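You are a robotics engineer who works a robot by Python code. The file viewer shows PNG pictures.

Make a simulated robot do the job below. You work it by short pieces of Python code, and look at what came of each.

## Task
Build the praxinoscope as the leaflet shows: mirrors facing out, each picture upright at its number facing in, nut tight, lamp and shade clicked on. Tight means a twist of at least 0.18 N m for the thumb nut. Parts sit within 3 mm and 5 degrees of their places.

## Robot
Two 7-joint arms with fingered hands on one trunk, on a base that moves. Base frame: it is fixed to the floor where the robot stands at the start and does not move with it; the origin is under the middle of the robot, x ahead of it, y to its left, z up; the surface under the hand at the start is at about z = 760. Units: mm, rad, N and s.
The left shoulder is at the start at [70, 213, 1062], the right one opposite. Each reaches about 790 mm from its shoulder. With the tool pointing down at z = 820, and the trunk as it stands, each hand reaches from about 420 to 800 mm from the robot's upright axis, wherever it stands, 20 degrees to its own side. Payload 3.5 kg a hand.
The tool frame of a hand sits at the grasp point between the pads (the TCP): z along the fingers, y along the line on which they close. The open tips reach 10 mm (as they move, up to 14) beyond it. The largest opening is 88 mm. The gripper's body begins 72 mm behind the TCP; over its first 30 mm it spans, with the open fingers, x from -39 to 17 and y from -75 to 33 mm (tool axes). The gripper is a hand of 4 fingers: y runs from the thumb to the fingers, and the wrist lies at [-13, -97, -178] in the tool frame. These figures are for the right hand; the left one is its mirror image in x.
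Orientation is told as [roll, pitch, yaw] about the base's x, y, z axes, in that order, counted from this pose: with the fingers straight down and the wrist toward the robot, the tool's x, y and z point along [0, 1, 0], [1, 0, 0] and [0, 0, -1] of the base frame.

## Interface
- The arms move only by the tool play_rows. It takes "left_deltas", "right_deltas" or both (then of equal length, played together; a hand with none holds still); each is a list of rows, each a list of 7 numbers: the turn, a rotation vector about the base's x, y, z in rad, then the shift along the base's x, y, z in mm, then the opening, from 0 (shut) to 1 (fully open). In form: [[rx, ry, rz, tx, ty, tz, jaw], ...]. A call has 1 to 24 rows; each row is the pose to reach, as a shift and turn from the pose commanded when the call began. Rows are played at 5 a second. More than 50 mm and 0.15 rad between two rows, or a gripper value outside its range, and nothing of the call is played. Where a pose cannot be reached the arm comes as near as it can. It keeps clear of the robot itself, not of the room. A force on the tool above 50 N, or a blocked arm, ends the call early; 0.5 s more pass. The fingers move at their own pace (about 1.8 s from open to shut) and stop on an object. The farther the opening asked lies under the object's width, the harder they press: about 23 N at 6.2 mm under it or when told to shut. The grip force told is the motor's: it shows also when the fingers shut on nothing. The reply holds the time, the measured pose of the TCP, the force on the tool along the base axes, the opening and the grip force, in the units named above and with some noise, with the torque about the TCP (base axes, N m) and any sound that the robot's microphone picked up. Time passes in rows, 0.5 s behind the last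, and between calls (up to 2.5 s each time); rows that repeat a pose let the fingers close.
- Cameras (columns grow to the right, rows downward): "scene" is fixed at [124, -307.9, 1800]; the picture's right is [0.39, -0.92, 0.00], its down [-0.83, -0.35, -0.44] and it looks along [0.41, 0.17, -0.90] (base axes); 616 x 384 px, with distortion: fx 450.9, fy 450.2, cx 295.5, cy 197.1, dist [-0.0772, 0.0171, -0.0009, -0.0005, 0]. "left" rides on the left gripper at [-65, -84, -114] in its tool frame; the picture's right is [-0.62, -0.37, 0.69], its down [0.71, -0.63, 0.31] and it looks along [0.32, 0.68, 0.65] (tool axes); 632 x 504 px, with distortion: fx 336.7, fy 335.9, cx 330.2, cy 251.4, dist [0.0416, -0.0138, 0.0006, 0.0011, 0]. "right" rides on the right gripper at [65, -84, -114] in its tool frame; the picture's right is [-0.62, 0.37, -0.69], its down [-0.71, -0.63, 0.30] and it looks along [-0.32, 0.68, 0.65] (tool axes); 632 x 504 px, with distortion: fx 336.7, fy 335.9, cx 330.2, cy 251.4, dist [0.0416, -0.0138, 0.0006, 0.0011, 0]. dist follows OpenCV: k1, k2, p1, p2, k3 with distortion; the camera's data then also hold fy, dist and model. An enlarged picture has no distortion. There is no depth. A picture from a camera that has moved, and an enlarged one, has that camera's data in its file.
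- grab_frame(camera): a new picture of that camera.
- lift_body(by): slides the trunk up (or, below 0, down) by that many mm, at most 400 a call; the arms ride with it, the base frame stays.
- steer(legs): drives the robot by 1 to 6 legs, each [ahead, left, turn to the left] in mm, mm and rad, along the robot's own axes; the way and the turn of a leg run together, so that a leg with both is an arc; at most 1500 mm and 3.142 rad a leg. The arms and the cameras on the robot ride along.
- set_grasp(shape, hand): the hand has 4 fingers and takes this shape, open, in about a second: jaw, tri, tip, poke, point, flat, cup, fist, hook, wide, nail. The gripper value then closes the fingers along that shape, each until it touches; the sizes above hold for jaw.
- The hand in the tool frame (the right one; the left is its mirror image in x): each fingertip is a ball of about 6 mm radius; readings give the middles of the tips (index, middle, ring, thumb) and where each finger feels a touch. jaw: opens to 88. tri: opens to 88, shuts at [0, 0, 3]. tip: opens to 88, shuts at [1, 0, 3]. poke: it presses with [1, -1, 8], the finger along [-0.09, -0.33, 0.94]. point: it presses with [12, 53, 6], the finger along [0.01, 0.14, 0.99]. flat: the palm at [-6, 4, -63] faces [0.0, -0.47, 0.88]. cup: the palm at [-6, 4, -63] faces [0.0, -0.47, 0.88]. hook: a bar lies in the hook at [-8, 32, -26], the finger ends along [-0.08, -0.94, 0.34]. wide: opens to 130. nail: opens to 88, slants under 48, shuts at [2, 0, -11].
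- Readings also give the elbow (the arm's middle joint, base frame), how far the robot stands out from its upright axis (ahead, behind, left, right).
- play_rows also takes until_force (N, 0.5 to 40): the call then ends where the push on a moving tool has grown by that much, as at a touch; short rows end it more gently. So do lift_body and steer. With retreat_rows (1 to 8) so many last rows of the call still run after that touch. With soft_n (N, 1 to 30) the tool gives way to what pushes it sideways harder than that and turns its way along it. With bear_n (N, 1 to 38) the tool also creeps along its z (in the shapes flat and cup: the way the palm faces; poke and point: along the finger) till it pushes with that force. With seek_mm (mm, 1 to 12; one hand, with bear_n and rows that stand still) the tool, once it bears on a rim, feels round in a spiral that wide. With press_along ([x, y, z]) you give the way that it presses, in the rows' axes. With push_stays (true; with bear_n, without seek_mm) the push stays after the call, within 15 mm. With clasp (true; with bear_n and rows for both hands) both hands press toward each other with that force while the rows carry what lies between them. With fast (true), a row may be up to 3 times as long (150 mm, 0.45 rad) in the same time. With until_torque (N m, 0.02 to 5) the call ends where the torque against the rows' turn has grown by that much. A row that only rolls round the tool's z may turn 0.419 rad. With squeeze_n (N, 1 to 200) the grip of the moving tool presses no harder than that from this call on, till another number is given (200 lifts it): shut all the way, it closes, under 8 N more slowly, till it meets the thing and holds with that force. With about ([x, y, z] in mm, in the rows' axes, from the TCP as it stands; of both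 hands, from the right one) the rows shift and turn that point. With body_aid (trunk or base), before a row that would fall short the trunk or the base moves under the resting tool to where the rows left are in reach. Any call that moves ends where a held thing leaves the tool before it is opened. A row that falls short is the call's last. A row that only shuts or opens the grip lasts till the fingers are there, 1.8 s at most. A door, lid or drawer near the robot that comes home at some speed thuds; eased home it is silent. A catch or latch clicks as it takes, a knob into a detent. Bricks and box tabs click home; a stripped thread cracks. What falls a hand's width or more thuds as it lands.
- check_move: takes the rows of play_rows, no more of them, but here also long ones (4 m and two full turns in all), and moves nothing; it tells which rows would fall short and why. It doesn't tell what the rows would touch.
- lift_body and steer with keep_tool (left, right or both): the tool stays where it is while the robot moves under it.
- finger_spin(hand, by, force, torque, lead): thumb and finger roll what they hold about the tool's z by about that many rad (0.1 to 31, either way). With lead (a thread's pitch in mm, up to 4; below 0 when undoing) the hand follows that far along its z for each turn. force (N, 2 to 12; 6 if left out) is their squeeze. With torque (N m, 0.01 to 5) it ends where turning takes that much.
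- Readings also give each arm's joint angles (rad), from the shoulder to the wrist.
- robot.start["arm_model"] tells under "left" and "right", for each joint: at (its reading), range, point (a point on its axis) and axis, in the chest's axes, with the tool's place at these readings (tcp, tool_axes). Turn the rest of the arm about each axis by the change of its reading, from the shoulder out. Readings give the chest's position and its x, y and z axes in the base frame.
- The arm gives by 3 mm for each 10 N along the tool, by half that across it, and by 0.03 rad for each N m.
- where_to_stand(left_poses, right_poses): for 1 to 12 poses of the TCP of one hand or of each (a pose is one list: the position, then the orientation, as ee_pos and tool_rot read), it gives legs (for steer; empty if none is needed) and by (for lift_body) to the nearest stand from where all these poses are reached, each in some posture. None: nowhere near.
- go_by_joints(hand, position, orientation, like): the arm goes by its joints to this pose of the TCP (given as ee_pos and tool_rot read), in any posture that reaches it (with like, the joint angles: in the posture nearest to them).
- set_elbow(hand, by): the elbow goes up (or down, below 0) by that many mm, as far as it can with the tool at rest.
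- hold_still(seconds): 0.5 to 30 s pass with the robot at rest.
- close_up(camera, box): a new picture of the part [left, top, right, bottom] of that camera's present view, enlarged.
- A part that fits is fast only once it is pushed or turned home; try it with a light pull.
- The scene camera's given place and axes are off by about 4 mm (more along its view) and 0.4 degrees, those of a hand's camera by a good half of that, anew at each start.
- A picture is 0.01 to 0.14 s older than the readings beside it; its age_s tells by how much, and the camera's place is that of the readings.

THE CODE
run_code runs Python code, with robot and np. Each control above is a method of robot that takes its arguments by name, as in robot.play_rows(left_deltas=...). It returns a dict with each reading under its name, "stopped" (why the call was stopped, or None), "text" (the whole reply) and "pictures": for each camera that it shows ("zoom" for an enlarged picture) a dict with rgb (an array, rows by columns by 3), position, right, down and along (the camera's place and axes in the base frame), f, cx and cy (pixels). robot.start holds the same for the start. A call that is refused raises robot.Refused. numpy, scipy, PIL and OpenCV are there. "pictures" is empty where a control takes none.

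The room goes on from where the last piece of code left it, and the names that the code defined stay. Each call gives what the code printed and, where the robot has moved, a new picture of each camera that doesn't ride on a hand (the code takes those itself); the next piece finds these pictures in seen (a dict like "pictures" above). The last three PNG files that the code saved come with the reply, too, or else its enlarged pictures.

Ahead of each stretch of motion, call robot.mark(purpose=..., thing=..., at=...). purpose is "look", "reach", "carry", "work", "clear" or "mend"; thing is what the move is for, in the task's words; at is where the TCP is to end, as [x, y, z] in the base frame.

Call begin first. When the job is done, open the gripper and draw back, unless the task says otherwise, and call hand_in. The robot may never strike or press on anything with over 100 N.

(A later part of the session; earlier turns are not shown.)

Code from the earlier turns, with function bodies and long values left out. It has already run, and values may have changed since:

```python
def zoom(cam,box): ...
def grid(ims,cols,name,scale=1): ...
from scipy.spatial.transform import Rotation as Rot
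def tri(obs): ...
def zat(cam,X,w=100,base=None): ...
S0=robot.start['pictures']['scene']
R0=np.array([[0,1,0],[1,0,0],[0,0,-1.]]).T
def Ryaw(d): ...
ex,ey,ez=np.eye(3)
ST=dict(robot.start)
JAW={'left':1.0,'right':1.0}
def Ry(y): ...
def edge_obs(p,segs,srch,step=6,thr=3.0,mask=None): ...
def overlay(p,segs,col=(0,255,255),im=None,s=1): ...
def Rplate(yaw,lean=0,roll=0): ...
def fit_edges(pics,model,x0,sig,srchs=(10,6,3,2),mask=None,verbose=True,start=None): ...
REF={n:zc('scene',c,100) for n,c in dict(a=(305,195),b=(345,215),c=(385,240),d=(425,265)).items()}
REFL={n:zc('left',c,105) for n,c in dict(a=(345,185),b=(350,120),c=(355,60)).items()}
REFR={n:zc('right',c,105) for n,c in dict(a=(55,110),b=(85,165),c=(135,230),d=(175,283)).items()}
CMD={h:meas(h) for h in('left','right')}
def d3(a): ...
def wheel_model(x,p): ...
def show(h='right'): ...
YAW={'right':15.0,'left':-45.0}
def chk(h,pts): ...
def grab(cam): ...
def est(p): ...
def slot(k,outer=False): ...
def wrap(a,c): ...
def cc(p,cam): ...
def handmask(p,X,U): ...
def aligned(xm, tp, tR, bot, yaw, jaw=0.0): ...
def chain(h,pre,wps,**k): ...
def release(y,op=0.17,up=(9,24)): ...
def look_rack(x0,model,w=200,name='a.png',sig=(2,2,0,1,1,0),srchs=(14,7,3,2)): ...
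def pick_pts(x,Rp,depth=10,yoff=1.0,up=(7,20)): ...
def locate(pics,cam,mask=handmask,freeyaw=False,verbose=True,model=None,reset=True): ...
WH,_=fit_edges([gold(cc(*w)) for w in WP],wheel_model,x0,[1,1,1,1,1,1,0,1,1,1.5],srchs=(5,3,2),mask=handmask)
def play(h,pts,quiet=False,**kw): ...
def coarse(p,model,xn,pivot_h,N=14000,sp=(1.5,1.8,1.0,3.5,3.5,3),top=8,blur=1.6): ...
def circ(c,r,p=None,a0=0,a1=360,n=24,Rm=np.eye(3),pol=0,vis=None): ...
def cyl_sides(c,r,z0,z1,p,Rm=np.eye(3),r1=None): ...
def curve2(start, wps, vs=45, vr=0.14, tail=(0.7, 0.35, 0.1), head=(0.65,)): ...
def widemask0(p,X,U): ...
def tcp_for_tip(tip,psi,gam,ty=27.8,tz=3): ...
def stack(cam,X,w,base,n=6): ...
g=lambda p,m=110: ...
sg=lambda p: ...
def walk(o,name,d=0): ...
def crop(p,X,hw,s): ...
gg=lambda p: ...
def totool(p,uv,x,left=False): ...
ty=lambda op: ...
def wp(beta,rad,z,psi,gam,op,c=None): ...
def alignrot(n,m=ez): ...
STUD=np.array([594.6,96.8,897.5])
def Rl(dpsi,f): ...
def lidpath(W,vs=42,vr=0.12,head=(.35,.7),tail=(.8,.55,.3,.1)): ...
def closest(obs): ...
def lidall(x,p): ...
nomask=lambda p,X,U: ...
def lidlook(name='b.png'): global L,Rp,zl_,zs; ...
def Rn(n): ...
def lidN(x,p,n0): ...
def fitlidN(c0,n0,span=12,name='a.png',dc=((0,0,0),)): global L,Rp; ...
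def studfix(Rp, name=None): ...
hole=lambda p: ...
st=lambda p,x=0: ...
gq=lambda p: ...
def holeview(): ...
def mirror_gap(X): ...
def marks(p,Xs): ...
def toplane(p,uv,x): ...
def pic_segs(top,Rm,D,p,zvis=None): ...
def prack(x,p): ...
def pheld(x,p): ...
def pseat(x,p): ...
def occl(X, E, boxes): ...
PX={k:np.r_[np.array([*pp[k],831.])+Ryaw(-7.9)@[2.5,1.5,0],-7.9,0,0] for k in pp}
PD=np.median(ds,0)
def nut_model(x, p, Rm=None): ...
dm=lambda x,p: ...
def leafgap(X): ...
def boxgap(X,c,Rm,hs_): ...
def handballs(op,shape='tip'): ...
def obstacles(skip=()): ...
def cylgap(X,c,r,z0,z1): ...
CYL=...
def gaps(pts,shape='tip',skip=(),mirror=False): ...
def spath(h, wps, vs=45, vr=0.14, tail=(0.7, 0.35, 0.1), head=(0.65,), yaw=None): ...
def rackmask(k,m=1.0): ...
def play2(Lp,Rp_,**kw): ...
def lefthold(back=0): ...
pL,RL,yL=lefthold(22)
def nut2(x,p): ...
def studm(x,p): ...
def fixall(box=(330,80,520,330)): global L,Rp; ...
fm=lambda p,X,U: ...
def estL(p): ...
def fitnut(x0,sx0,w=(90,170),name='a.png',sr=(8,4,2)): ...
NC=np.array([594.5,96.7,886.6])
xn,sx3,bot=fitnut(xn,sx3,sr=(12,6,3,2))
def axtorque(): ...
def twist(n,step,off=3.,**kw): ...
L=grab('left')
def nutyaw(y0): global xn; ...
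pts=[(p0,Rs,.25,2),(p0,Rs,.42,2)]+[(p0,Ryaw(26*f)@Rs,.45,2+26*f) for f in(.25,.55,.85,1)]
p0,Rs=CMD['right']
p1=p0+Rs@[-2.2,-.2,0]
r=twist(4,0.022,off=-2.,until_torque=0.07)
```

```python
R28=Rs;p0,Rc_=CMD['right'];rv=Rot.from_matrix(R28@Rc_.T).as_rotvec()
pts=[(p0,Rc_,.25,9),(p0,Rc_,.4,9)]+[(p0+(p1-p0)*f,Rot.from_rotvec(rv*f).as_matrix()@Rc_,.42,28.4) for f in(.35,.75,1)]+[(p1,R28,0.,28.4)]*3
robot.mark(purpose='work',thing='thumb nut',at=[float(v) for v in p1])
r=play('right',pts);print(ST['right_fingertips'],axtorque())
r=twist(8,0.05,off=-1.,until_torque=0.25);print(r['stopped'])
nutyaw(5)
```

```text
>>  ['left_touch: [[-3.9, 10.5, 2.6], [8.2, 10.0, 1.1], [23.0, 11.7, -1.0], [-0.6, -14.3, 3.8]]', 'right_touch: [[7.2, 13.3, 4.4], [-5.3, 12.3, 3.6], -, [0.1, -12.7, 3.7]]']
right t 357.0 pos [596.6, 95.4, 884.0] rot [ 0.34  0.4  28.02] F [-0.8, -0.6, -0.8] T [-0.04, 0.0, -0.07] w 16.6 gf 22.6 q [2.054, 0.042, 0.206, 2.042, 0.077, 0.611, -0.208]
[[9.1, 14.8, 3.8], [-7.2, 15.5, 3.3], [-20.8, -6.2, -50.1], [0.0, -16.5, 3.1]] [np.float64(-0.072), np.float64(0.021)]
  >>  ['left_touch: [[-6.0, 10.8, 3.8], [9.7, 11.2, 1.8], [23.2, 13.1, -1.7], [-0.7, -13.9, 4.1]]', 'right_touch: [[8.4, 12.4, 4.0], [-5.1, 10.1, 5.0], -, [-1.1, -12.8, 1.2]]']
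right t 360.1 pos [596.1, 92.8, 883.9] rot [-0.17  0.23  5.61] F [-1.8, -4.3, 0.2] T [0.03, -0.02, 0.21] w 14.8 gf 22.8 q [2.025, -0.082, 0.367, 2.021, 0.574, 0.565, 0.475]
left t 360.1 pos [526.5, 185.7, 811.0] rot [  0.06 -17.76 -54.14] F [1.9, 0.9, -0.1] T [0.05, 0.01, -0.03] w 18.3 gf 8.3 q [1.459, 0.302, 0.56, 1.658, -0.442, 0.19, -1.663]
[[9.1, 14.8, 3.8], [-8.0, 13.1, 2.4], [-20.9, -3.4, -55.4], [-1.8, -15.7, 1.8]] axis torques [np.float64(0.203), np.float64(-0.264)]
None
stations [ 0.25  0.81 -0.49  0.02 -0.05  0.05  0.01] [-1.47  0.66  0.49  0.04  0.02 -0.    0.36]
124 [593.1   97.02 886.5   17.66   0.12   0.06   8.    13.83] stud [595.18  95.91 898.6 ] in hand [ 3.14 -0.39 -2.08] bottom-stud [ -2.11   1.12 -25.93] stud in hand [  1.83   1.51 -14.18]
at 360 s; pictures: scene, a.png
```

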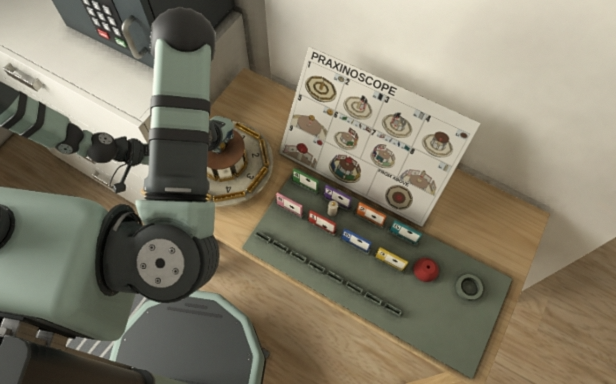

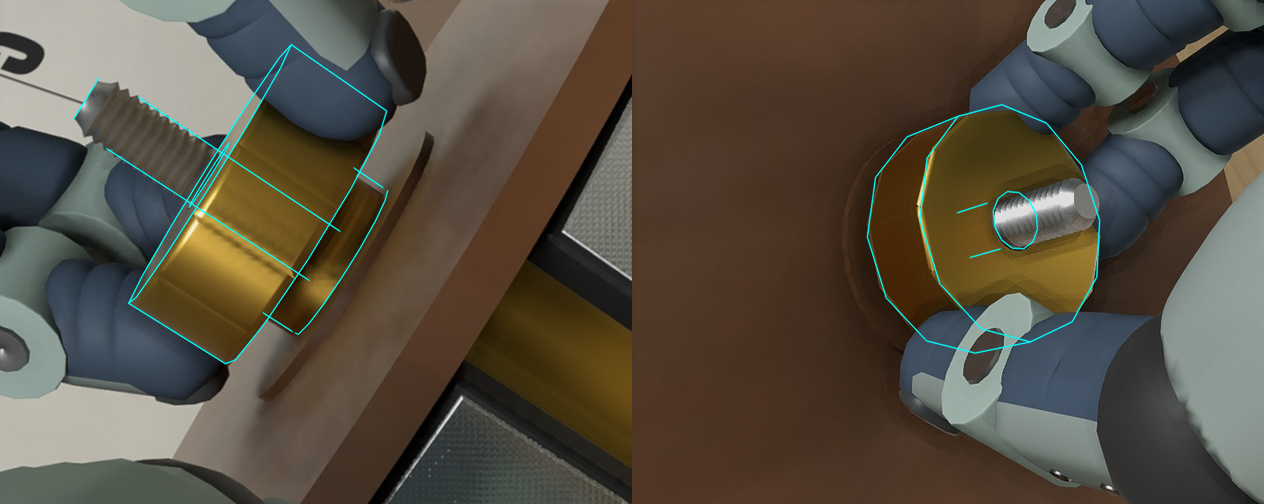

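```python
def nutangle(name='b.png'):
    Rp=grab('right');L=grab('left');b=cc(zat('right',NC-ez*4,110,Rp),'right');tp,tR=est(Rp);res=[]
    def m(x,p):
        S=nut_model([*x,14.09,10.,3.39],p)
        return [s if s is not None and (tR.T@((s[0]+s[1])/2-x[:3]))[0]>3 and abs((tR.T@((s[0]+s[1])/2-x[:3]))[1])<10 else None for s in S[:36]]+cyl_sides(x[:3],2.9,2,10,p)
    for y in range(0,30,4):
        x,_=fit_edges([b],m,[594.7,96.4,886.5,y],[1.5,1.5,.3,4],srchs=(12,6,3),verbose=False);res.append((round(float(sum(q[4] for q in edge_obs(b,m(x,b),1.2))),1),x))
    res.sort(key=lambda t:-t[0]);print([(s_,round(x[3]%30,1)) for s_,x in res[:4]],res[0][1])
    grid([overlay(gq(b),m(res[0][1],b)),gq(zat('left',NC-ez*4,70,L))['rgb']],2,name);return res[0][1]
xa=nutangle()
```

```text
[(69.0, np.float64(10.3)), (65.0, np.float64(10.0)), (64.0, np.float64(10.2)), (63.0, np.float64(10.5))] [592.9   96.72 886.34  10.31]
at 360 s; pictures: b.png
```

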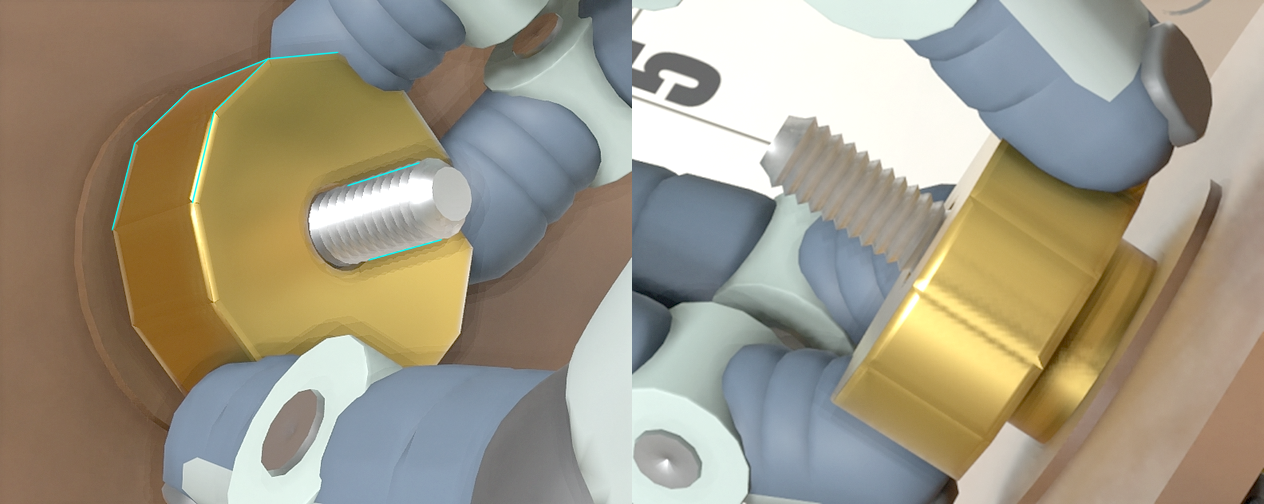

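```python
PD[0]=69.8;PD[2]=61.
Rp=grab('right');p0,Rs=CMD['right'];y0=YAW['right'];print(p0,y0)
pre=[(p0,Rs,.3,y0),(p0,Rs,.42,y0),(p0+[0,0,10],Rs,.42,y0),(p0+[0,0,28],Rs,.42,y0)]
ptsR=chain('right',pre,[((575,10,925),0,.3),((540,-160,880),-7.9,.22),((PX[1][0]+1,PX[1][1],846),-7.9,.22)],vs=40)
pl,Rl0=CMD['left'];zl=Rl0[:,2]
sv_=(CMD['left'],JAW['left']);CMD['left']=(pl-zl*25,Rl0);JAW['left']=.45
tailL=spath('left',[(pl-zl*70,Rl0,.5),(np.array([453.6,352.3,1011.]),Ry(-45),.5)],vs=36,yaw=-45);CMD['left'],JAW['left']=sv_
ptsL=[(pl,Rl0,0.,yL)]*2+[(pl,Rl0,.32,yL),(pl,Rl0,.44,yL),(pl-zl*9,Rl0,.45,yL),(pl-zl*25,Rl0,.45,yL)]+tailL
print(len(ptsR),len(ptsL),chk('right',ptsR),chk('left',ptsL),gaps(ptsR[3:],'tri'))
robot.mark(purpose='clear',thing='thumb nut and wheel',at=[float(v) for v in pre[-1][0]])
r=play2(ptsL[:4],ptsR[:4])
robot.mark(purpose='reach',thing='picture 1',at=[535.,-198.6,821.])
r=play2(ptsL[4:],ptsR[4:])
x,a,Rp=look_rack(np.r_[PX[1],PD],prack,w=330,sig=(2,2,1,1,1,0))
zw=zoom('left',[325,45,515,245]);xw=locate([zw],'left',mask=nomask,freeyaw=True)
grid([overlay(a,prack(x,a)),overlay(cc(zw,'left'),wheel_model(WH+np.eye(10)[3]*xw[6],cc(zw,'left')))],2,'a.png')
```

```text
[597.36  96.43 885.11] 5.481688194767067
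15 16 every row is in reach every row is in reach {('pic', 1): 10.9, 'stud': 15.7, 'lamp': 16.0}
left t 363.8 pos [525.9, 184.2, 808.3] rot [  0.06 -17.82 -54.14] F [0.0, 0.6, 0.2] T [0.0, 0.0, -0.01] w 37.7 gf 0.1 q [1.454, 0.3, 0.562, 1.658, -0.445, 0.195, -1.667]
right t 363.8 pos [597.4, 94.8, 911.6] rot [-0.29  0.34  5.61] F [0.8, 0.0, 0.4] T [0.04, 0.04, 0.01] w 36.3 gf 0.0 q [2.117, -0.068, 0.391, 2.072, 0.581, 0.513, 0.475]
left t 366.6 pos [454.8, 348.3, 1011.9] rot [  0.17   0.17 -44.98] F [-0.4, 0.1, -0.4] T [-0.01, 0.02, 0.01] w 43.2 gf 0.1 q [2.501, 0.67, 0.246, 2.293, 0.059, -0.031, -1.337]
right t 366.6 pos [534.9, -200.6, 845.2] rot [ 0.    0.17 -8.08] F [0.6, 0.2, 0.4] T [-0.01, -0.01, 0.02] w 19.0 gf 0.1 q [2.096, 0.883, -0.365, 2.203, -0.403, 0.836, -0.773]
fit [ 537.05 -197.85  831.25   -7.63   -0.17   -0.24   69.8     5.03   61.    -32.12   13.99    2.69   43.86   32.08   15.      4.64   26.78] sd [0.4  0.22 0.66 0.22 0.24] n 89 med 0.07
fit [ 0.03 -0.63 -0.37 -0.02  0.05 -0.04  0.52] sd [0.46 0.45 0.5  0.06 0.06 0.08 0.14] n 254 med 0.12
at 367 s; pictures: scene, a.png
```

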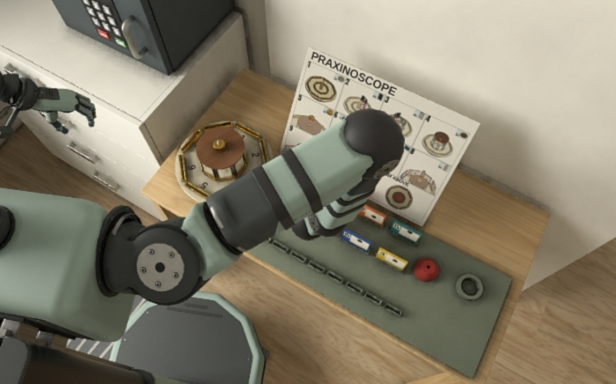

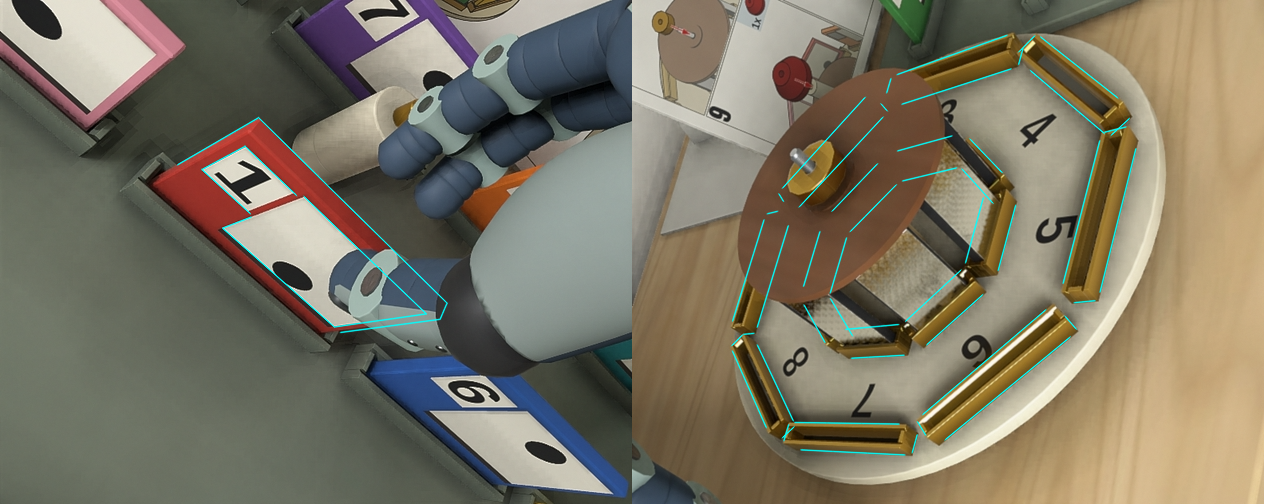

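```python
WH[3]+=xw[6];PLACED={}
CYL['stud']=(STUD,3,870,899);CYL['nut']=(STUD,14.2,872,887);CYL['wheel']=(STUD,116,796,816)
def wboxes(skip=None):
    B=[(slot(k)[0]+ez*30.4,Ryaw(slot(k)[1]),np.array([2.6,15.8,30.4])) for k in range(1,9)]
    return B+[(slot(k,True)[0]+ez*30.5,Ryaw(slot(k,True)[1]),np.array([3.5,35.5,31.5])) for k in PLACED if k!=skip]
def wmask(skip=None,extra=()):
    B=wboxes(skip)+list(extra)
    def m(p,X,U):
        E=p['position'];o=occl(X,E,B)|handmask(p,X,U)
        for z in(867.7,871.7):
            t=(z-E[2])/(X[:,2]-E[2]);Q=E+(X-E)*t[:,None];o|=(t>0)&(t<1)&(np.linalg.norm(Q[:,:2]-STUD[:2],axis=1)<61.5)
        return o
    return m
def allgaps(pts,k=None,held=False,shape='tri',skip=()):
    res={};O={('pic',j):(x[:3]-ez*30.5,Rplate(*x[3:6]),np.array([2.6,35,30.5])) for j,x in PX.items() if j not in PLACED and j!=k}
    O.update({('set',j):(slot(j,True)[0]+ez*30.5,Ryaw(slot(j,True)[1]),np.array([2.6,35,30.5])) for j in PLACED if j!=k})
    O['cab']=(np.array([850,590,600.]),np.eye(3),np.array([300,300,282.]))
    for p_,R_,op,*_ in pts:
        B=handballs(op,shape)+([(np.array([x_,-.7,z_]),2.6) for x_ in np.linspace(-32.5,32.5,9) for z_ in(-7.5,10,30,48.5)] if held else [])
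        for b_,r_ in B:
            X=p_+R_@b_;g={'leaf':leafgap(X)}
            for n_,o in O.items(): g[n_]=boxgap(X,*o)
            for n_,o in CYL.items():
                if n_ not in skip: g[n_]=cylgap(X,*o)
            for n_,v in g.items(): res[n_]=min(res.get(n_,1e9),v-r_)
    return {str(n_):round(float(v),1) for n_,v in sorted(res.items(),key=lambda t:t[1]) if v<20}
def dense(pts,n=3):
    o=[]
    for a_,b_ in zip(pts[:-1],pts[1:]):
        rv=Rot.from_matrix(b_[1]@a_[1].T).as_rotvec()
        o+=[(a_[0]+(b_[0]-a_[0])*f,Rot.from_rotvec(rv*f).as_matrix()@a_[1],a_[2]+(b_[2]-a_[2])*f) for f in np.arange(n)/n]
    return o+[pts[-1]]
def lookP(k,xg,tp0,tR0,useleft=True):
    global Rp,L
    Rp=grab('right');L=grab('left');box=(np.array(xg[:3])+ez*30.5,Ryaw(slot(k,True)[1]),np.array([7,39,33.]))
    zr=zat('right',np.array(xg[:3])+ez*22,330,Rp);wr=zoom('right',[0,90,420,504]);wr2=zat('right',slot(k,True)[0]+ez*8,230,Rp)
    xs=locate([wr,wr2],'right',mask=wmask(k,[box]),freeyaw=True,verbose=False)
    zw=zoom('left',[325,45,515,245]);xl=locate([zw],'left',mask=wmask(k,[box]),freeyaw=True,verbose=False)
    print('stations',xs,'| left yaw',xl[6].round(2));pics=[cc(zr,'right')]
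    if useleft: pics.append(cc(zat('left',np.array(xg[:3])+ez*25,105,L),'left'))
    return pics,*est(Rp),xs,xl
def measureP(k,hang=51.,useleft=True,name='a.png'):
    tp,tR=CMD['right'];pics,tp,tR,xs,xl=lookP(k,tp+tR@[0,-1,hang],tp,tR,useleft)
    if abs(xs[6]-xl[6])<.6: WH[3]+=(xs[6]+xl[6])/2
    else: print('yaw disagreement')
    s,ph=slot(k,True);yw=wrap(ph,YAW['right']);e=Rot.from_matrix(Ryaw(-yw)@tR@R0.T).as_euler('yxz',degrees=True);Rm=Rplate(yw+e[2],e[0]+1.5,e[1])
    xn=[*(tp+tR@[0,-.7,3]-Rm[:,2]*(hang-3)),yw+e[2],e[0]+1.5,e[1],*PD];best=None;mk=wmask(k);z11=[0]*len(PD)
    for x0 in coarse(pics[0],pheld,xn,hang-3):
        x,_=fit_edges(pics[:1],pheld,x0,[2,2,1.2,3,3,3]+z11,srchs=(8,4,2),mask=mk,verbose=False);sc=sum(q[4] for q in edge_obs(pics[0],pheld(x,pics[0]),1.5,mask=mk))
        if best is None or sc>best[0]: best=(sc,x)
    x1=best[1];print('one cam',x1[:3]-s,round(x1[3]-yw,2),x1[4:6],'score',round(best[0]))
    xm,_=fit_edges(pics,pheld,x1,[1,1,1,2,2,2]+z11,srchs=(5,3,2),mask=mk,verbose=False)
    print('all cams',xm[:3]-s,round(xm[3]-yw,2),xm[4:6],'in hand',tR.T@(xm[:3]-tp))
    grid([overlay(p,pheld(xm,p)+([] if i else wheel_model(WH,p)),s=1.2) for i,p in enumerate(pics)],2,name);measureP.score=best[0];measureP.pics=pics
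    return xm,tp,tR,yw
def plan_pick(k,x,Rp,wps,vs=42,**kw):
    a,b=pick_pts(x,Rp,**kw);allp=chain('right',a+b,wps,vs=vs,vr=0.146)
    print(len(allp)-len(a),chk('right',allp),'pick',allgaps(a,k),'carry',allgaps(dense(allp[len(a):]),k,True));return a,allp
def run_pick(k,a,allp,squeeze=10):
    robot.mark(purpose='reach',thing=f'picture {k}',at=list(map(float,a[-1][0])))
    r=play('right',a,squeeze_n=squeeze,quiet=True)
    if r['stopped'] or 'right_touch' not in r['text']: show();print('no grip');return False
    robot.mark(purpose='carry',thing=f'picture {k} to slot {k}',at=list(map(float,allp[-1][0]-ez*16)))
    r=play('right',allp[len(a):]);return not r['stopped']
s,ph=slot(1,True);print(s,ph)
a_,allp=plan_pick(1,x,Rp,[((537,-197,875),-8,0),((560,-160,902),-8,0),((660,-20,898),-9,0),((697,60,882),ph,0),((*(s+d3(ph)*.7)[:2],873),ph,0)])
```

```text
[699.26  79.25 805.44] -9.368723818358392
14 every row is in reach pick {'lamp': -0.4} carry {'wheel': 5.9, 'lamp': 8.3, "('pic', 8)": 10.4, "('pic', 4)": 17.7}
at 367 s; pictures: scene
```

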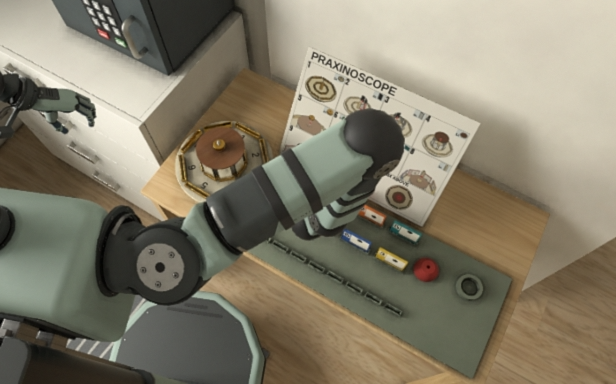

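```python
cb=[cc(REF['b'],'scene'),cc(REFR['b'],'right'),cc(REFL['b'],'left')]
X,e=tri([(cb[0],(869-632,121)),(cb[1],(960-632,632-504)),(cb[2],(846-632,1367-1008))]);print(X,e)
def lamp_model(x,p,Rm=np.eye(3)):
    # x: top centre of the body, radius, height, peg radius, peg height
    c=x[:3];z=Rm[:,2];up=(p['position']-c)@z>0
    return cyl_sides(c,x[3],-x[4]+1,-1,p,Rm)+circ(c,x[3],p,n=20,Rm=Rm,vis='far' if up else 'near')+circ(c-z*x[4],x[3],p,n=20,Rm=Rm,vis='near')+cyl_sides(c,x[5],2,x[6]-1,p,Rm)+circ(c+z*(x[6]-.5),x[5],p,n=10,Rm=Rm,vis='far')
LV=cb+[cc(zat('scene',[583,-211,800],50,S0),'scene')][:0]
x_,_=fit_edges(LV,lamp_model,[X[0],X[1],X[2]-8,12,X[2]-8-769,4,8],[2,2,2,1,3,1,2],srchs=(10,6,3,2),mask=rackmask(0,.3));LM=x_
grid([overlay(p,lamp_model(LM,p)) for p in LV],3,'b.png')
```

```text
[ 583.21 -208.18  823.93] [0.2207050032474064, 0.374830204060075, 0.16500471798808244]
fit [ 583.46 -208.25  815.37   10.99   45.99    3.84    9.44] sd [0.07 0.05 0.18 0.05 0.31 0.11 0.32] n 156 med 0.15
at 367 s; pictures: b.png
```

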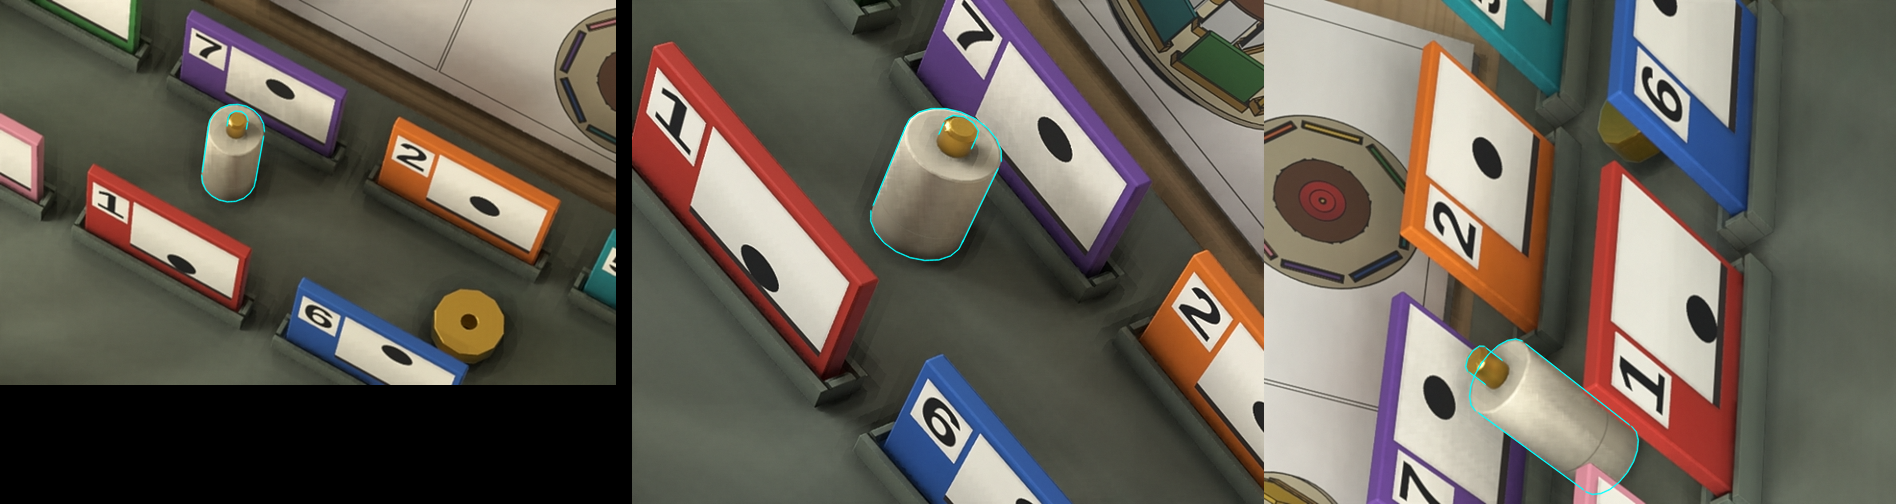

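```python
LAMP=np.array([583.5,-208.25,769.4]);CYL['lamp']=(LAMP,11,769,815.5);CYL['peg']=(LAMP,4,815,824.5)
a_,allp=plan_pick(1,x,Rp,[((537,-197,878),-8,0),((560,-160,904),-8,0),((660,-20,898),-9,0),((697,60,882),ph,0),((*(s+d3(ph)*.7)[:2],873),ph,0)])
if run_pick(1,a_,allp):
    print(ST['right_fingertips']);xm,tp,tR,yw=measureP(1)
```

```text
14 every row is in reach pick {'lamp': 9.7, 'peg': 10.9} carry {'wheel': 5.9, "('pic', 8)": 11.6, "('pic', 4)": 18.6, 'lamp': 19.1, 'peg': 19.3}
  >>  ['right_touch: [[7.3, 1.0, 2.9], [-6.5, 1.6, 3.0], -, [-0.3, -3.3, 1.7]]']
  >>  ['right_touch: [[6.5, 2.5, 3.2], [-8.4, 2.8, 2.8], -, [-0.5, -3.1, 1.9]]']
right t 372.6 pos [698.7, 78.7, 873.3] rot [-0.06 -0.06 -9.45] F [0.3, -0.5, -0.7] T [0.0, -0.01, 0.04] w 1.3 gf 9.9 q [1.904, -0.021, 0.325, 1.597, 0.597, 0.279, 0.454]
[[7.0, 5.5, 3.3], [-8.1, 5.3, 2.5], [-20.7, -2.4, -54.8], [0.7, -7.2, 2.0]]
stations [ 0.37 -0.89 -0.37 -0.04 -0.03  0.01 -0.16] | left yaw 0.04
one cam [-4.79 -1.51 15.93] 0.93 [ 3.8 -0.3] score 116
all cams [-5.01 -1.12 16.62] 0.91 [ 3.66 -0.56] in hand [-1.32 -3.76 50.53]
at 373 s; pictures: scene, a.png
```

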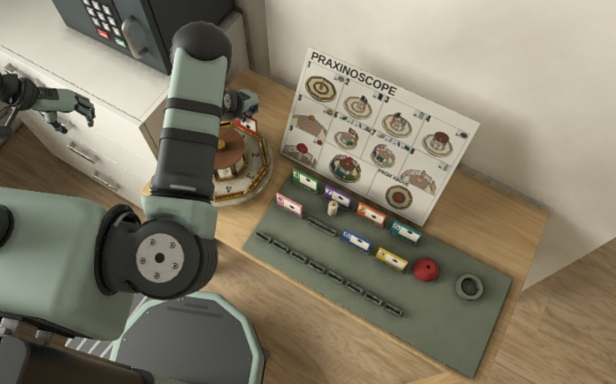

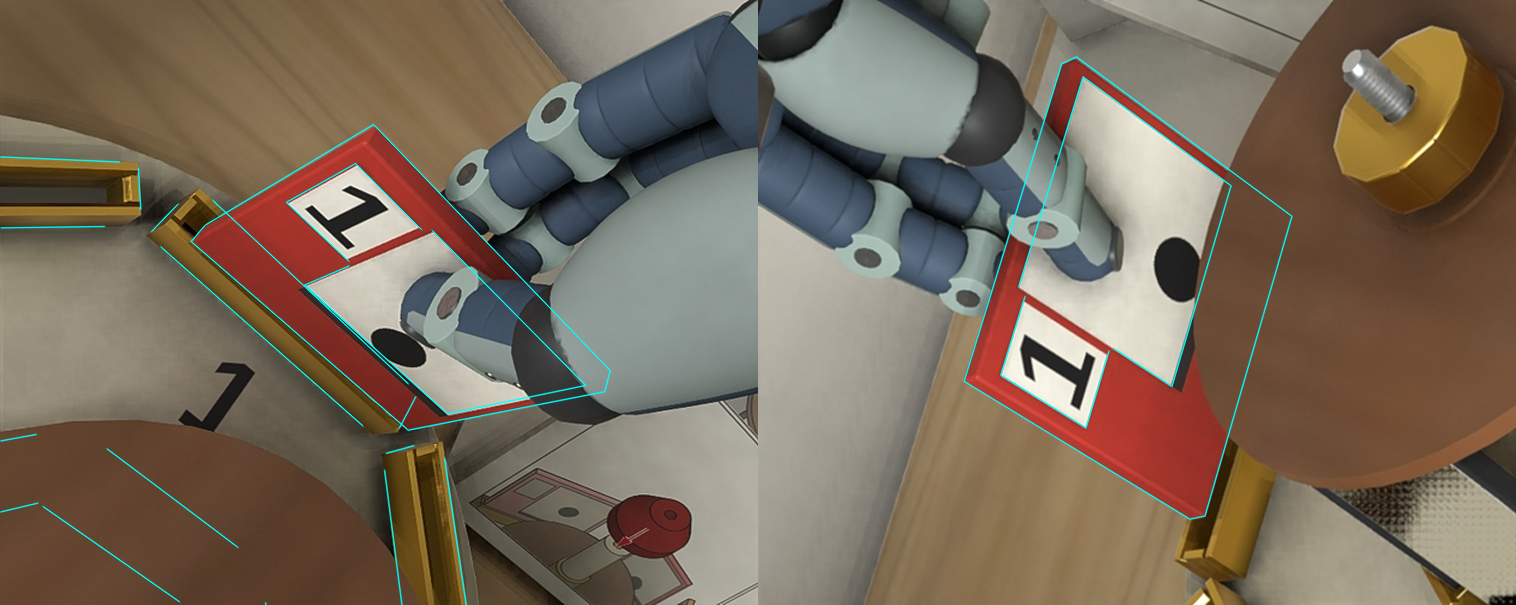

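```python
xx,_=fit_edges(measureP.pics,pheld,xm,[1,1,1,1,1,1,.5,0,1]+[0]*8,srchs=(5,3,2),mask=wmask(1))
PD[0],PD[2]=xx[6],xx[8];xm=xx
def alignP(xm,tp,tR,k,yw,gain=0.75):
    s,ph=slot(k,True);h0=xm[2]-s[2];hang=(tR.T@(xm[:3]-tp))[2]
    CMD['right']=(tp*gain+CMD['right'][0]*(1-gain),tR)
    robot.mark(purpose='carry',thing=f'picture {k} into slot {k}',at=list(map(float,aligned(xm,tp,tR,s,yw)[0])))
    h1=12.8 if h0>13.5 else max(h0-.2,11.8)
    pts=[aligned(xm,tp,tR,[*s[:2],s[2]+d],yw) for d in(((h0+h1)/2,h1) if h0>13.5 else (h1,))]
    r=play('right',pts,quiet=True)
    if r['stopped']: return None
    return measureP(k,hang,measureP.useleft,'b.png')
def insertP(xm,tp,tR,k,yw,F=3.5):
    s,ph=slot(k,True);CMD['right']=(tp,tR);z=s[2];hang=tp[2]-xm[2];h0=xm[2]-z
    ds=[d for d in(12.6,11.3,9.5,7,4.2,1.8,0.3,-.7,-1.7,-2.7,-3.7,-4.7) if d<h0+0.6]
    pts=[aligned(xm,tp,tR,[*s[:2],z+d],yw) for d in ds]
    robot.mark(purpose='carry',thing=f'picture {k} into slot {k}',at=list(map(float,pts[-6][0])))
    r=play('right',pts,until_force=F)
    pics,tp,tR,xs,xl=lookP(k,s,tp,tR,measureP.useleft)
    if abs(xs[6]-xl[6])<.6: WH[3]+=(xs[6]+xl[6])/2
    s,ph=slot(k,True);yw=wrap(ph,yw);zb=tp[2]-hang
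    x,_=fit_edges(pics,pseat,[*s[:2],zb,yw,0,0,*PD],[1.5,1.5,1,2,2,2]+[0]*len(PD),srchs=(12,6,3,2),mask=wmask(k),verbose=False)
    print('foot by hand height',round(zb-s[2],2),'fit',x[:3]-s,round(x[3]-yw,2),x[4:6],'wheel',WH[3].round(2))
    grid([overlay(p,pseat(x,p),s=1.2) for p in pics],2,'a.png');CMD['right']=(tp,tR);YAW['right']=yw
    return x
def seatP(xm,tp,tR,k,yw):
    o=alignP(xm,tp,tR,k,yw)
    if o is None: return None
    xm,tp,tR,yw=o;s,ph=slot(k,True);seatP.last=o
    if np.linalg.norm(xm[:2]-s[:2])>1.9 or abs(xm[3]-yw)>1.5 or measureP.score<60: print('residual too large');return None
    return insertP(xm,tp,tR,k,yw)
measureP.useleft=True
xs1=seatP(xm,tp,tR,1,yw)
```

```text
fit [694.16  78.18 822.1   -8.88   3.47  -0.8   69.17   5.03  61.16 -32.12  13.99   2.69  43.86  32.08  15.     4.64  26.78] sd [0.11 0.13 0.24 0.19 0.19 0.18 0.18 0.24] n 206 med 0.11
  >>  ['right_touch: [[7.0, 2.7, 3.0], [-8.3, 2.0, 3.2], -, [0.1, -3.6, 1.4]]']
stations [-0.29 -0.64 -0.45 -0.03  0.01  0.   -0.14] | left yaw 0.09
one cam [-0.67  0.42 13.74] 0.26 [-0.22  0.37] score 115
all cams [-0.32  0.13 12.92] -0.05 [ 0.1  -0.02] in hand [-1.3  -4.02 50.58]
  >> stopped in row 12 (right hand): the force on the tool changed by as much as was asked ['right_touch: [[6.8, 2.7, 2.7], [-8.4, 1.4, 3.2], -, [0.2, -2.6, 2.6]]']
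right t 376.1 pos [700.2, 79.2, 856.4] rot [  0.74  -3.61 -10.14] F [0.1, 0.1, 0.7] T [-0.01, 0.02, -0.01] w 1.3 gf 10.7 q [1.84, -0.051, 0.316, 1.573, 0.63, 0.367, 0.515]
stations [ 1.   -0.49 -0.55 -0.   -0.05  0.02 -0.23] | left yaw 0.03
foot by hand height -0.1 fit [-0.21 -0.42 -0.47] 0.1 [ 0.77 -0.18] wheel -9.55
at 376 s; pictures: scene, b.png, a.png
```

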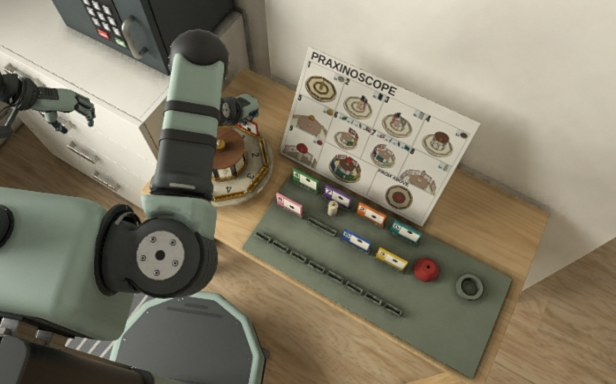

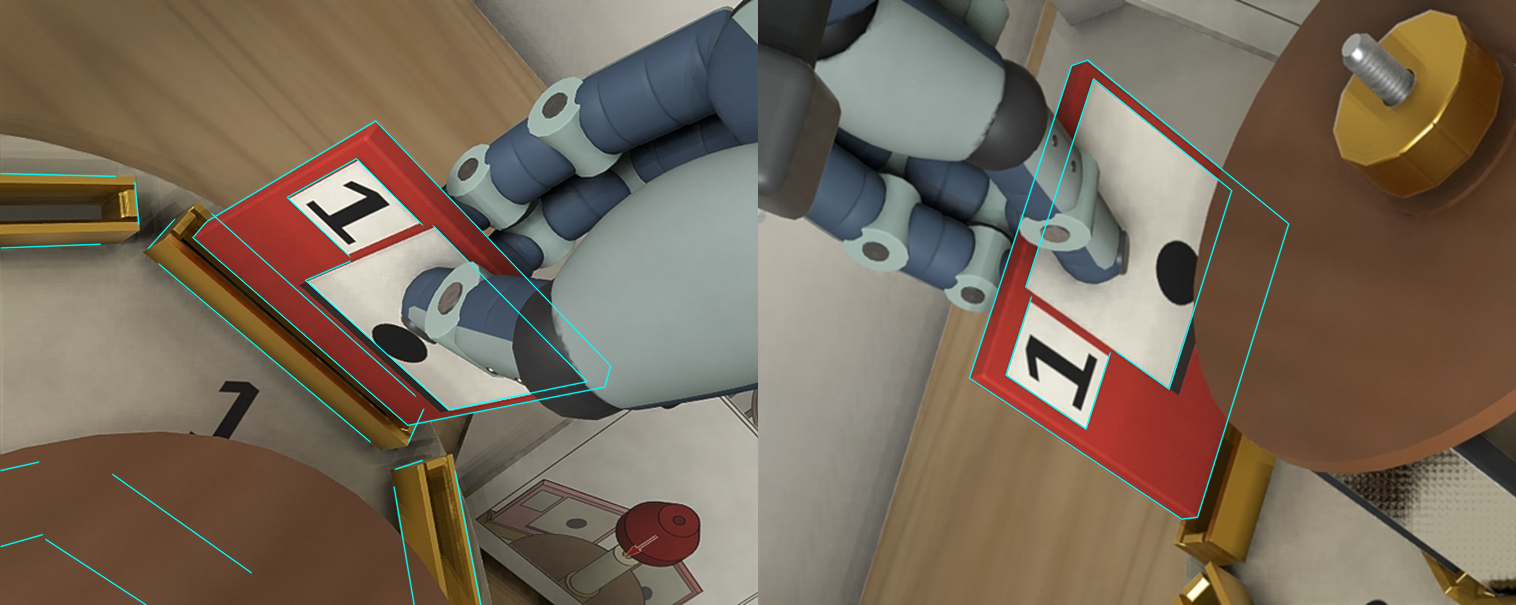

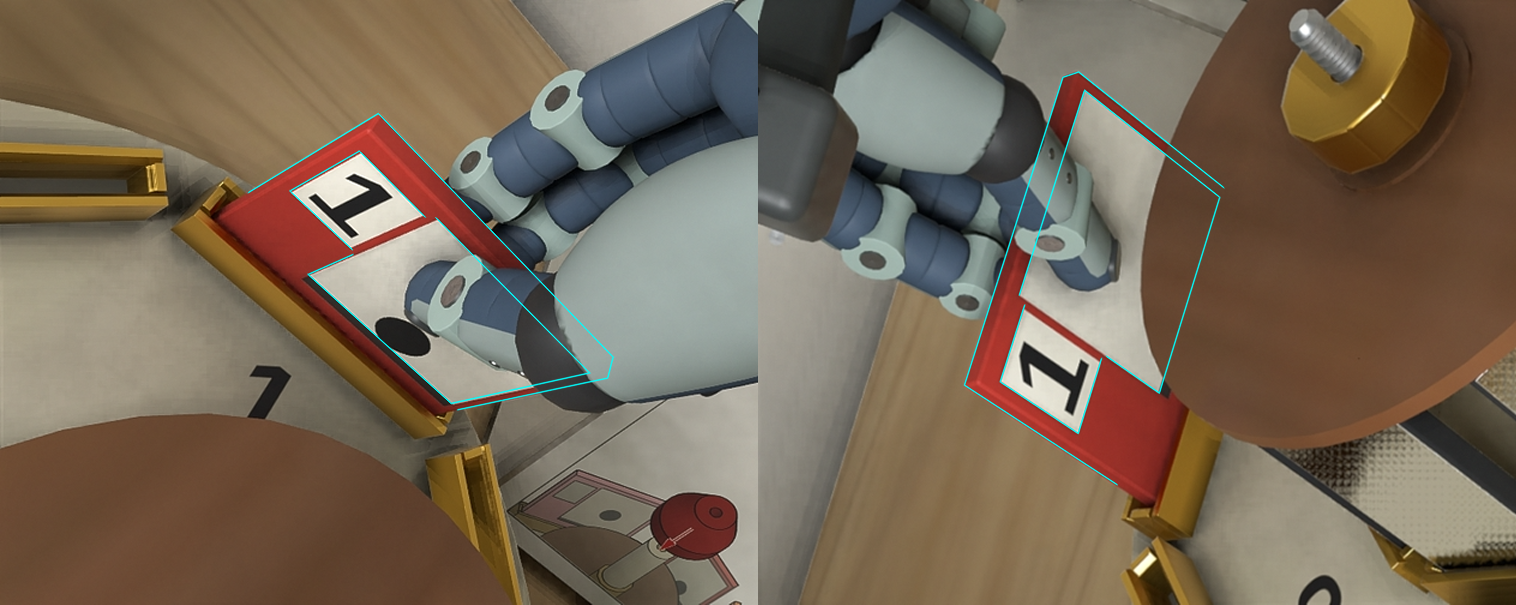

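```python
def leaveP(k,nk,vias,hz=846,op=0.22,up=(9,24),go=True):
    global x,Rp
    y=YAW['right'];g_=PX[nk];PLACED[k]=True
    pts=chain('right',release(y,up=up),[(v,a,op) for v,a in vias]+[([g_[0]+1,g_[1],hz],-7.9,op)],vr=0.146,vs=48)
    t=chk('right',pts);G=allgaps(dense(pts[2:]));print(len(pts),t,G)
    if 'every row' not in t or min(G.values(),default=9)<4 or not go: return False
    robot.mark(purpose='clear',thing=f'picture {k} in slot {k}',at=list(map(float,pts[2][0])))
    n=1 if len(pts)<=25 else 3
    r=play('right',pts[:n],quiet=True)
    robot.mark(purpose='reach',thing=f'picture {nk}',at=[float(g_[0]),float(g_[1]),821.])
    r=play('right',pts[n:])
    if r['stopped']: return False
    x,a,Rp=look_rack(np.r_[PX[nk],PD],prack,w=330,sig=(2,2,1,1,1,0))
    grid([overlay(a,prack(x,a))]+seatedP(k),3,'a.png');return True
def seatedP(k,cams=('left','scene')):
    L=grab('left');xl=locate([zoom('left',[325,45,515,245])],'left',mask=wmask(),freeyaw=True,verbose=False)
    if abs(xl[6])>.25: WH[3]+=xl[6]
    s,ph=slot(k,True);pics=[cc(zat(c,s+ez*30,105 if c=='left' else 70,L if c=='left' else S0),c) for c in cams]
    x,sd=fit_edges(pics,pseat,[*s,ph,0,0,*PD],[.7,.7,.7,1.5,3,1]+[0]*len(PD),srchs=(10,5,3,2),mask=wmask(k),verbose=False)
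    print('slot',k,'off',x[:3]-s,'yaw,lean,roll',round(x[3]-ph,2),x[4:6],'sd',sd[:6],'wheel',round(WH[3],2),round(xl[6],2));return [overlay(p,pseat(x,p)) for p in pics]
leaveP(1,2,[((680,10,900),-9),((612,-225,875),-8)])
```

```text
14 every row is in reach {"('set', 1)": 8.4, "('pic', 2)": 10.7}
right t 381.3 pos [600.1, -300.2, 845.8] rot [ 0.11 -0.46 -7.91] F [0.2, 0.0, 0.9] T [0.01, -0.01, 0.02] w 18.4 gf 0.1 q [2.105, 0.859, -0.52, 1.827, -0.464, 0.464, -0.63]
fit [ 599.8  -299.12  831.45   -7.49   -0.38   -0.13   69.17    5.03   61.16  -32.12   13.99    2.69   43.86   32.08   15.      4.64   26.78] sd [0.35 0.25 0.6  0.22 0.23] n 85 med 0.07
slot 1 off [-0.68 -0.01 -0.19] yaw,lean,roll 0.13 [0.08 0.02] sd [0.13 0.14 0.08 0.14 0.16 0.16] wheel -9.55 -0.05
at 381 s; pictures: scene, a.png
```

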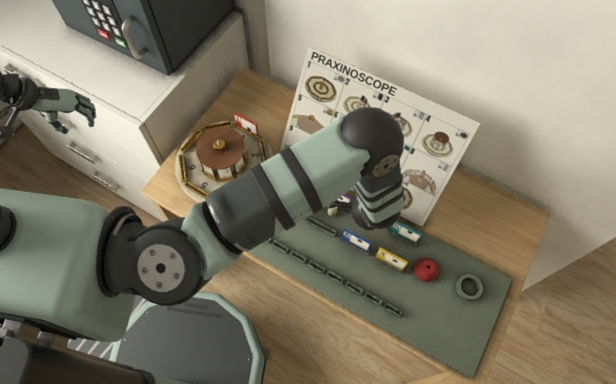

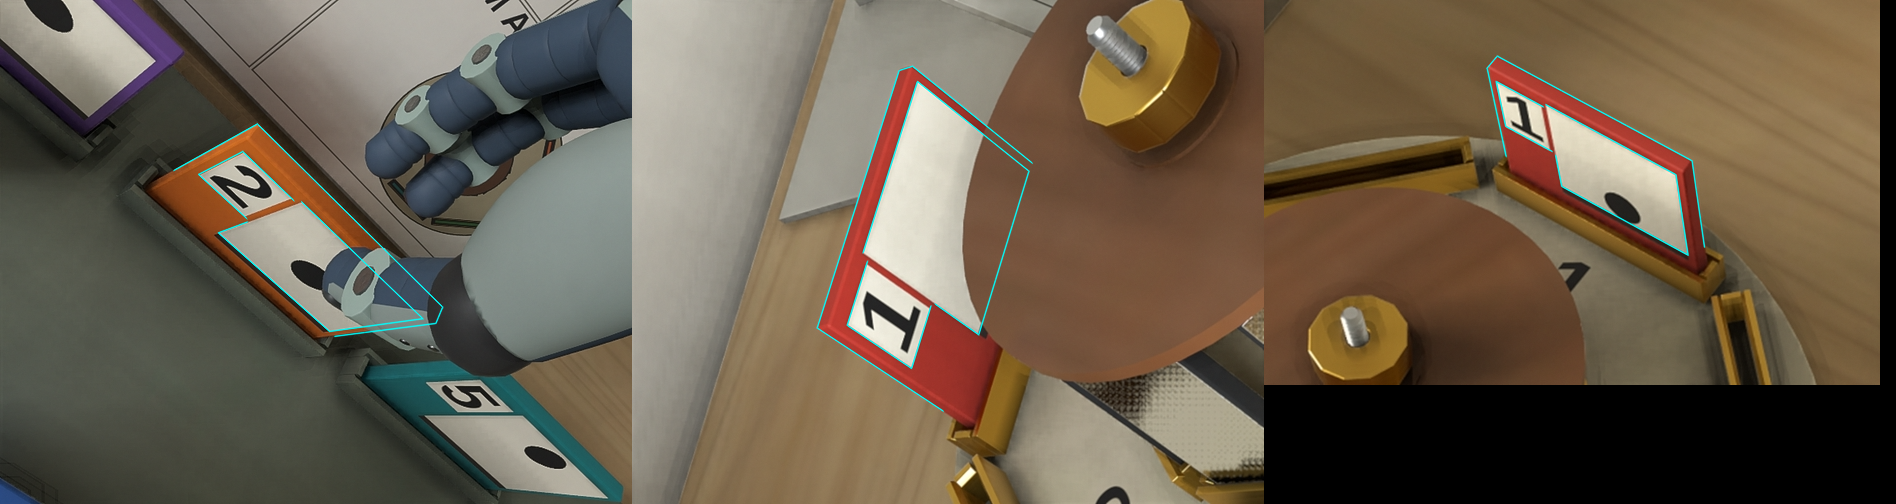

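```python
def carryP(k,vias,yw=None,go=True,**kw):
    global xm,tp,tR
    s,ph=slot(k,True);yw=ph if yw is None else wrap(ph,yw);g_=x[:3]
    wps=[((g_[0]+1,g_[1]+1,878),-8,0)]+[(v,a,0) for v,a in vias]+[((*(s+d3(ph)*2)[:2],873),yw,0)]
    a_,allp=plan_pick(k,x,Rp,wps,**kw);G=allgaps(dense(allp[len(a_):]),k,True)
    if not go or 'every row' not in chk('right',allp) or min(G.values())<4.5: print('not run');return None
    if run_pick(k,a_,allp):
        print(ST['right_fingertips']);return measureP(k,useleft=measureP.useleft)
s,ph=slot(2,True);print(s,ph)
o=carryP(2,[((606,-262,904),-12),((640,-110,902),-38),((657,-8,884),ph)])
```

```text
[656.19  10.22 805.44] -54.55125630654849
13 every row is in reach pick {} carry {'wheel': 5.9, "('pic', 7)": 9.8, "('pic', 4)": 14.7, "('set', 1)": 15.8}
  >>  ['right_touch: [[6.7, 1.7, 4.8], [-7.6, 1.6, 3.0], -, [0.2, -2.8, 2.7]]']
  >>  ['right_touch: [[7.1, 1.4, 3.6], [-6.9, 2.8, 3.4], -, [-0.1, -2.6, 3.3]]']
right t 387.0 pos [657.0, 9.5, 873.1] rot [ -0.29   0.11 -54.26] F [-0.2, 0.2, -0.6] T [0.0, 0.03, 0.0] w 0.1 gf 10.0 q [1.888, -0.098, 0.314, 1.604, 0.902, -0.084, 1.204]
[[7.6, 5.1, 3.5], [-6.9, 6.1, 2.7], [-21.0, -4.2, -55.1], [-0.3, -7.0, 1.5]]
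stations [-0.7  -0.72  0.24 -0.04  0.02  0.01 -0.27] | left yaw 0.05
one cam [-0.86 -0.26 16.92] 2.56 [0.84 0.07] score 95
all cams [-0.79 -0.64 16.23] 2.22 [ 0.91 -0.14] in hand [ 0.03 -1.57 51.21]
at 387 s; pictures: scene, a.png
```

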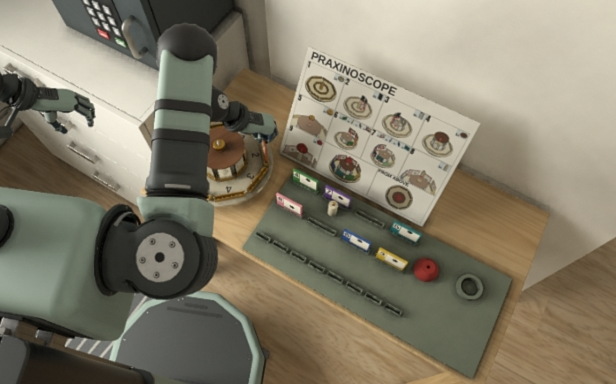

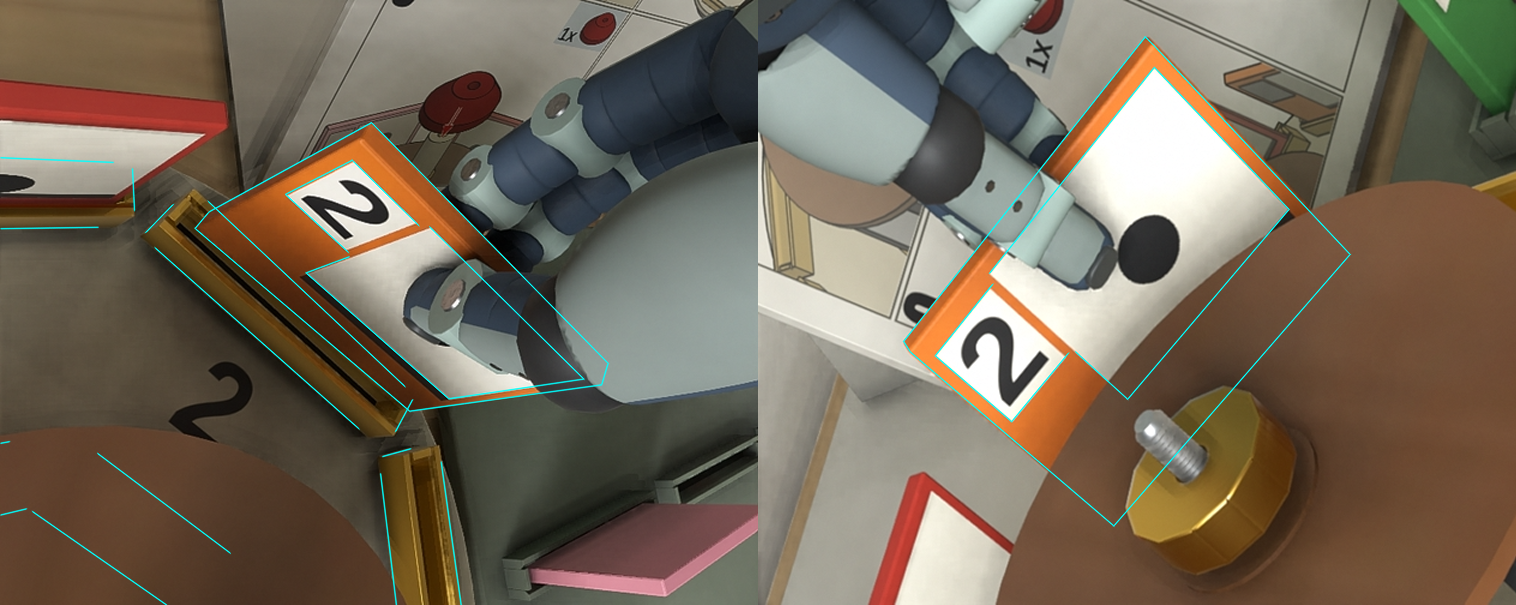

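```python
xs2=seatP(*o[:3],2,o[3])
```

```text
>>  ['right_touch: [[6.6, 1.9, 3.2], [-7.5, 3.4, 2.9], -, [-0.2, -3.3, 3.4]]']
stations [ 0.18 -0.65 -0.15 -0.03 -0.02  0.01 -0.02] | left yaw 0.17
one cam [-0.35  0.87 12.44] 0.36 [1.45 0.71] score 87
all cams [-0.51  0.63 12.3 ] 0.24 [1.47 0.44] in hand [ 0.44 -2.81 51.42]
  >> stopped in row 5 (right hand): the force on the tool changed by as much as was asked; ['right_touch: [[7.4, 2.5, 2.9], [-8.1, 2.0, 2.7], -, [-0.1, -3.3, 2.7]]']
right t 389.4 pos [656.4, 10.0, 867.2] rot [ -0.34  -2.23 -56.89] F [0.2, -0.1, 0.3] T [0.0, -0.01, 0.0] w 0.1 gf 9.9 q [1.845, -0.14, 0.311, 1.545, 0.953, -0.122, 1.244]
stations [ 0.31 -0.37 -0.69  0.   -0.04  0.01  1.11] | left yaw 1.43
foot by hand height 10.38 fit [ 0.59 -0.86 10.41] -2.31 [-1.9  2.4] wheel -8.32
at 389 s; pictures: scene, b.png, a.png
```

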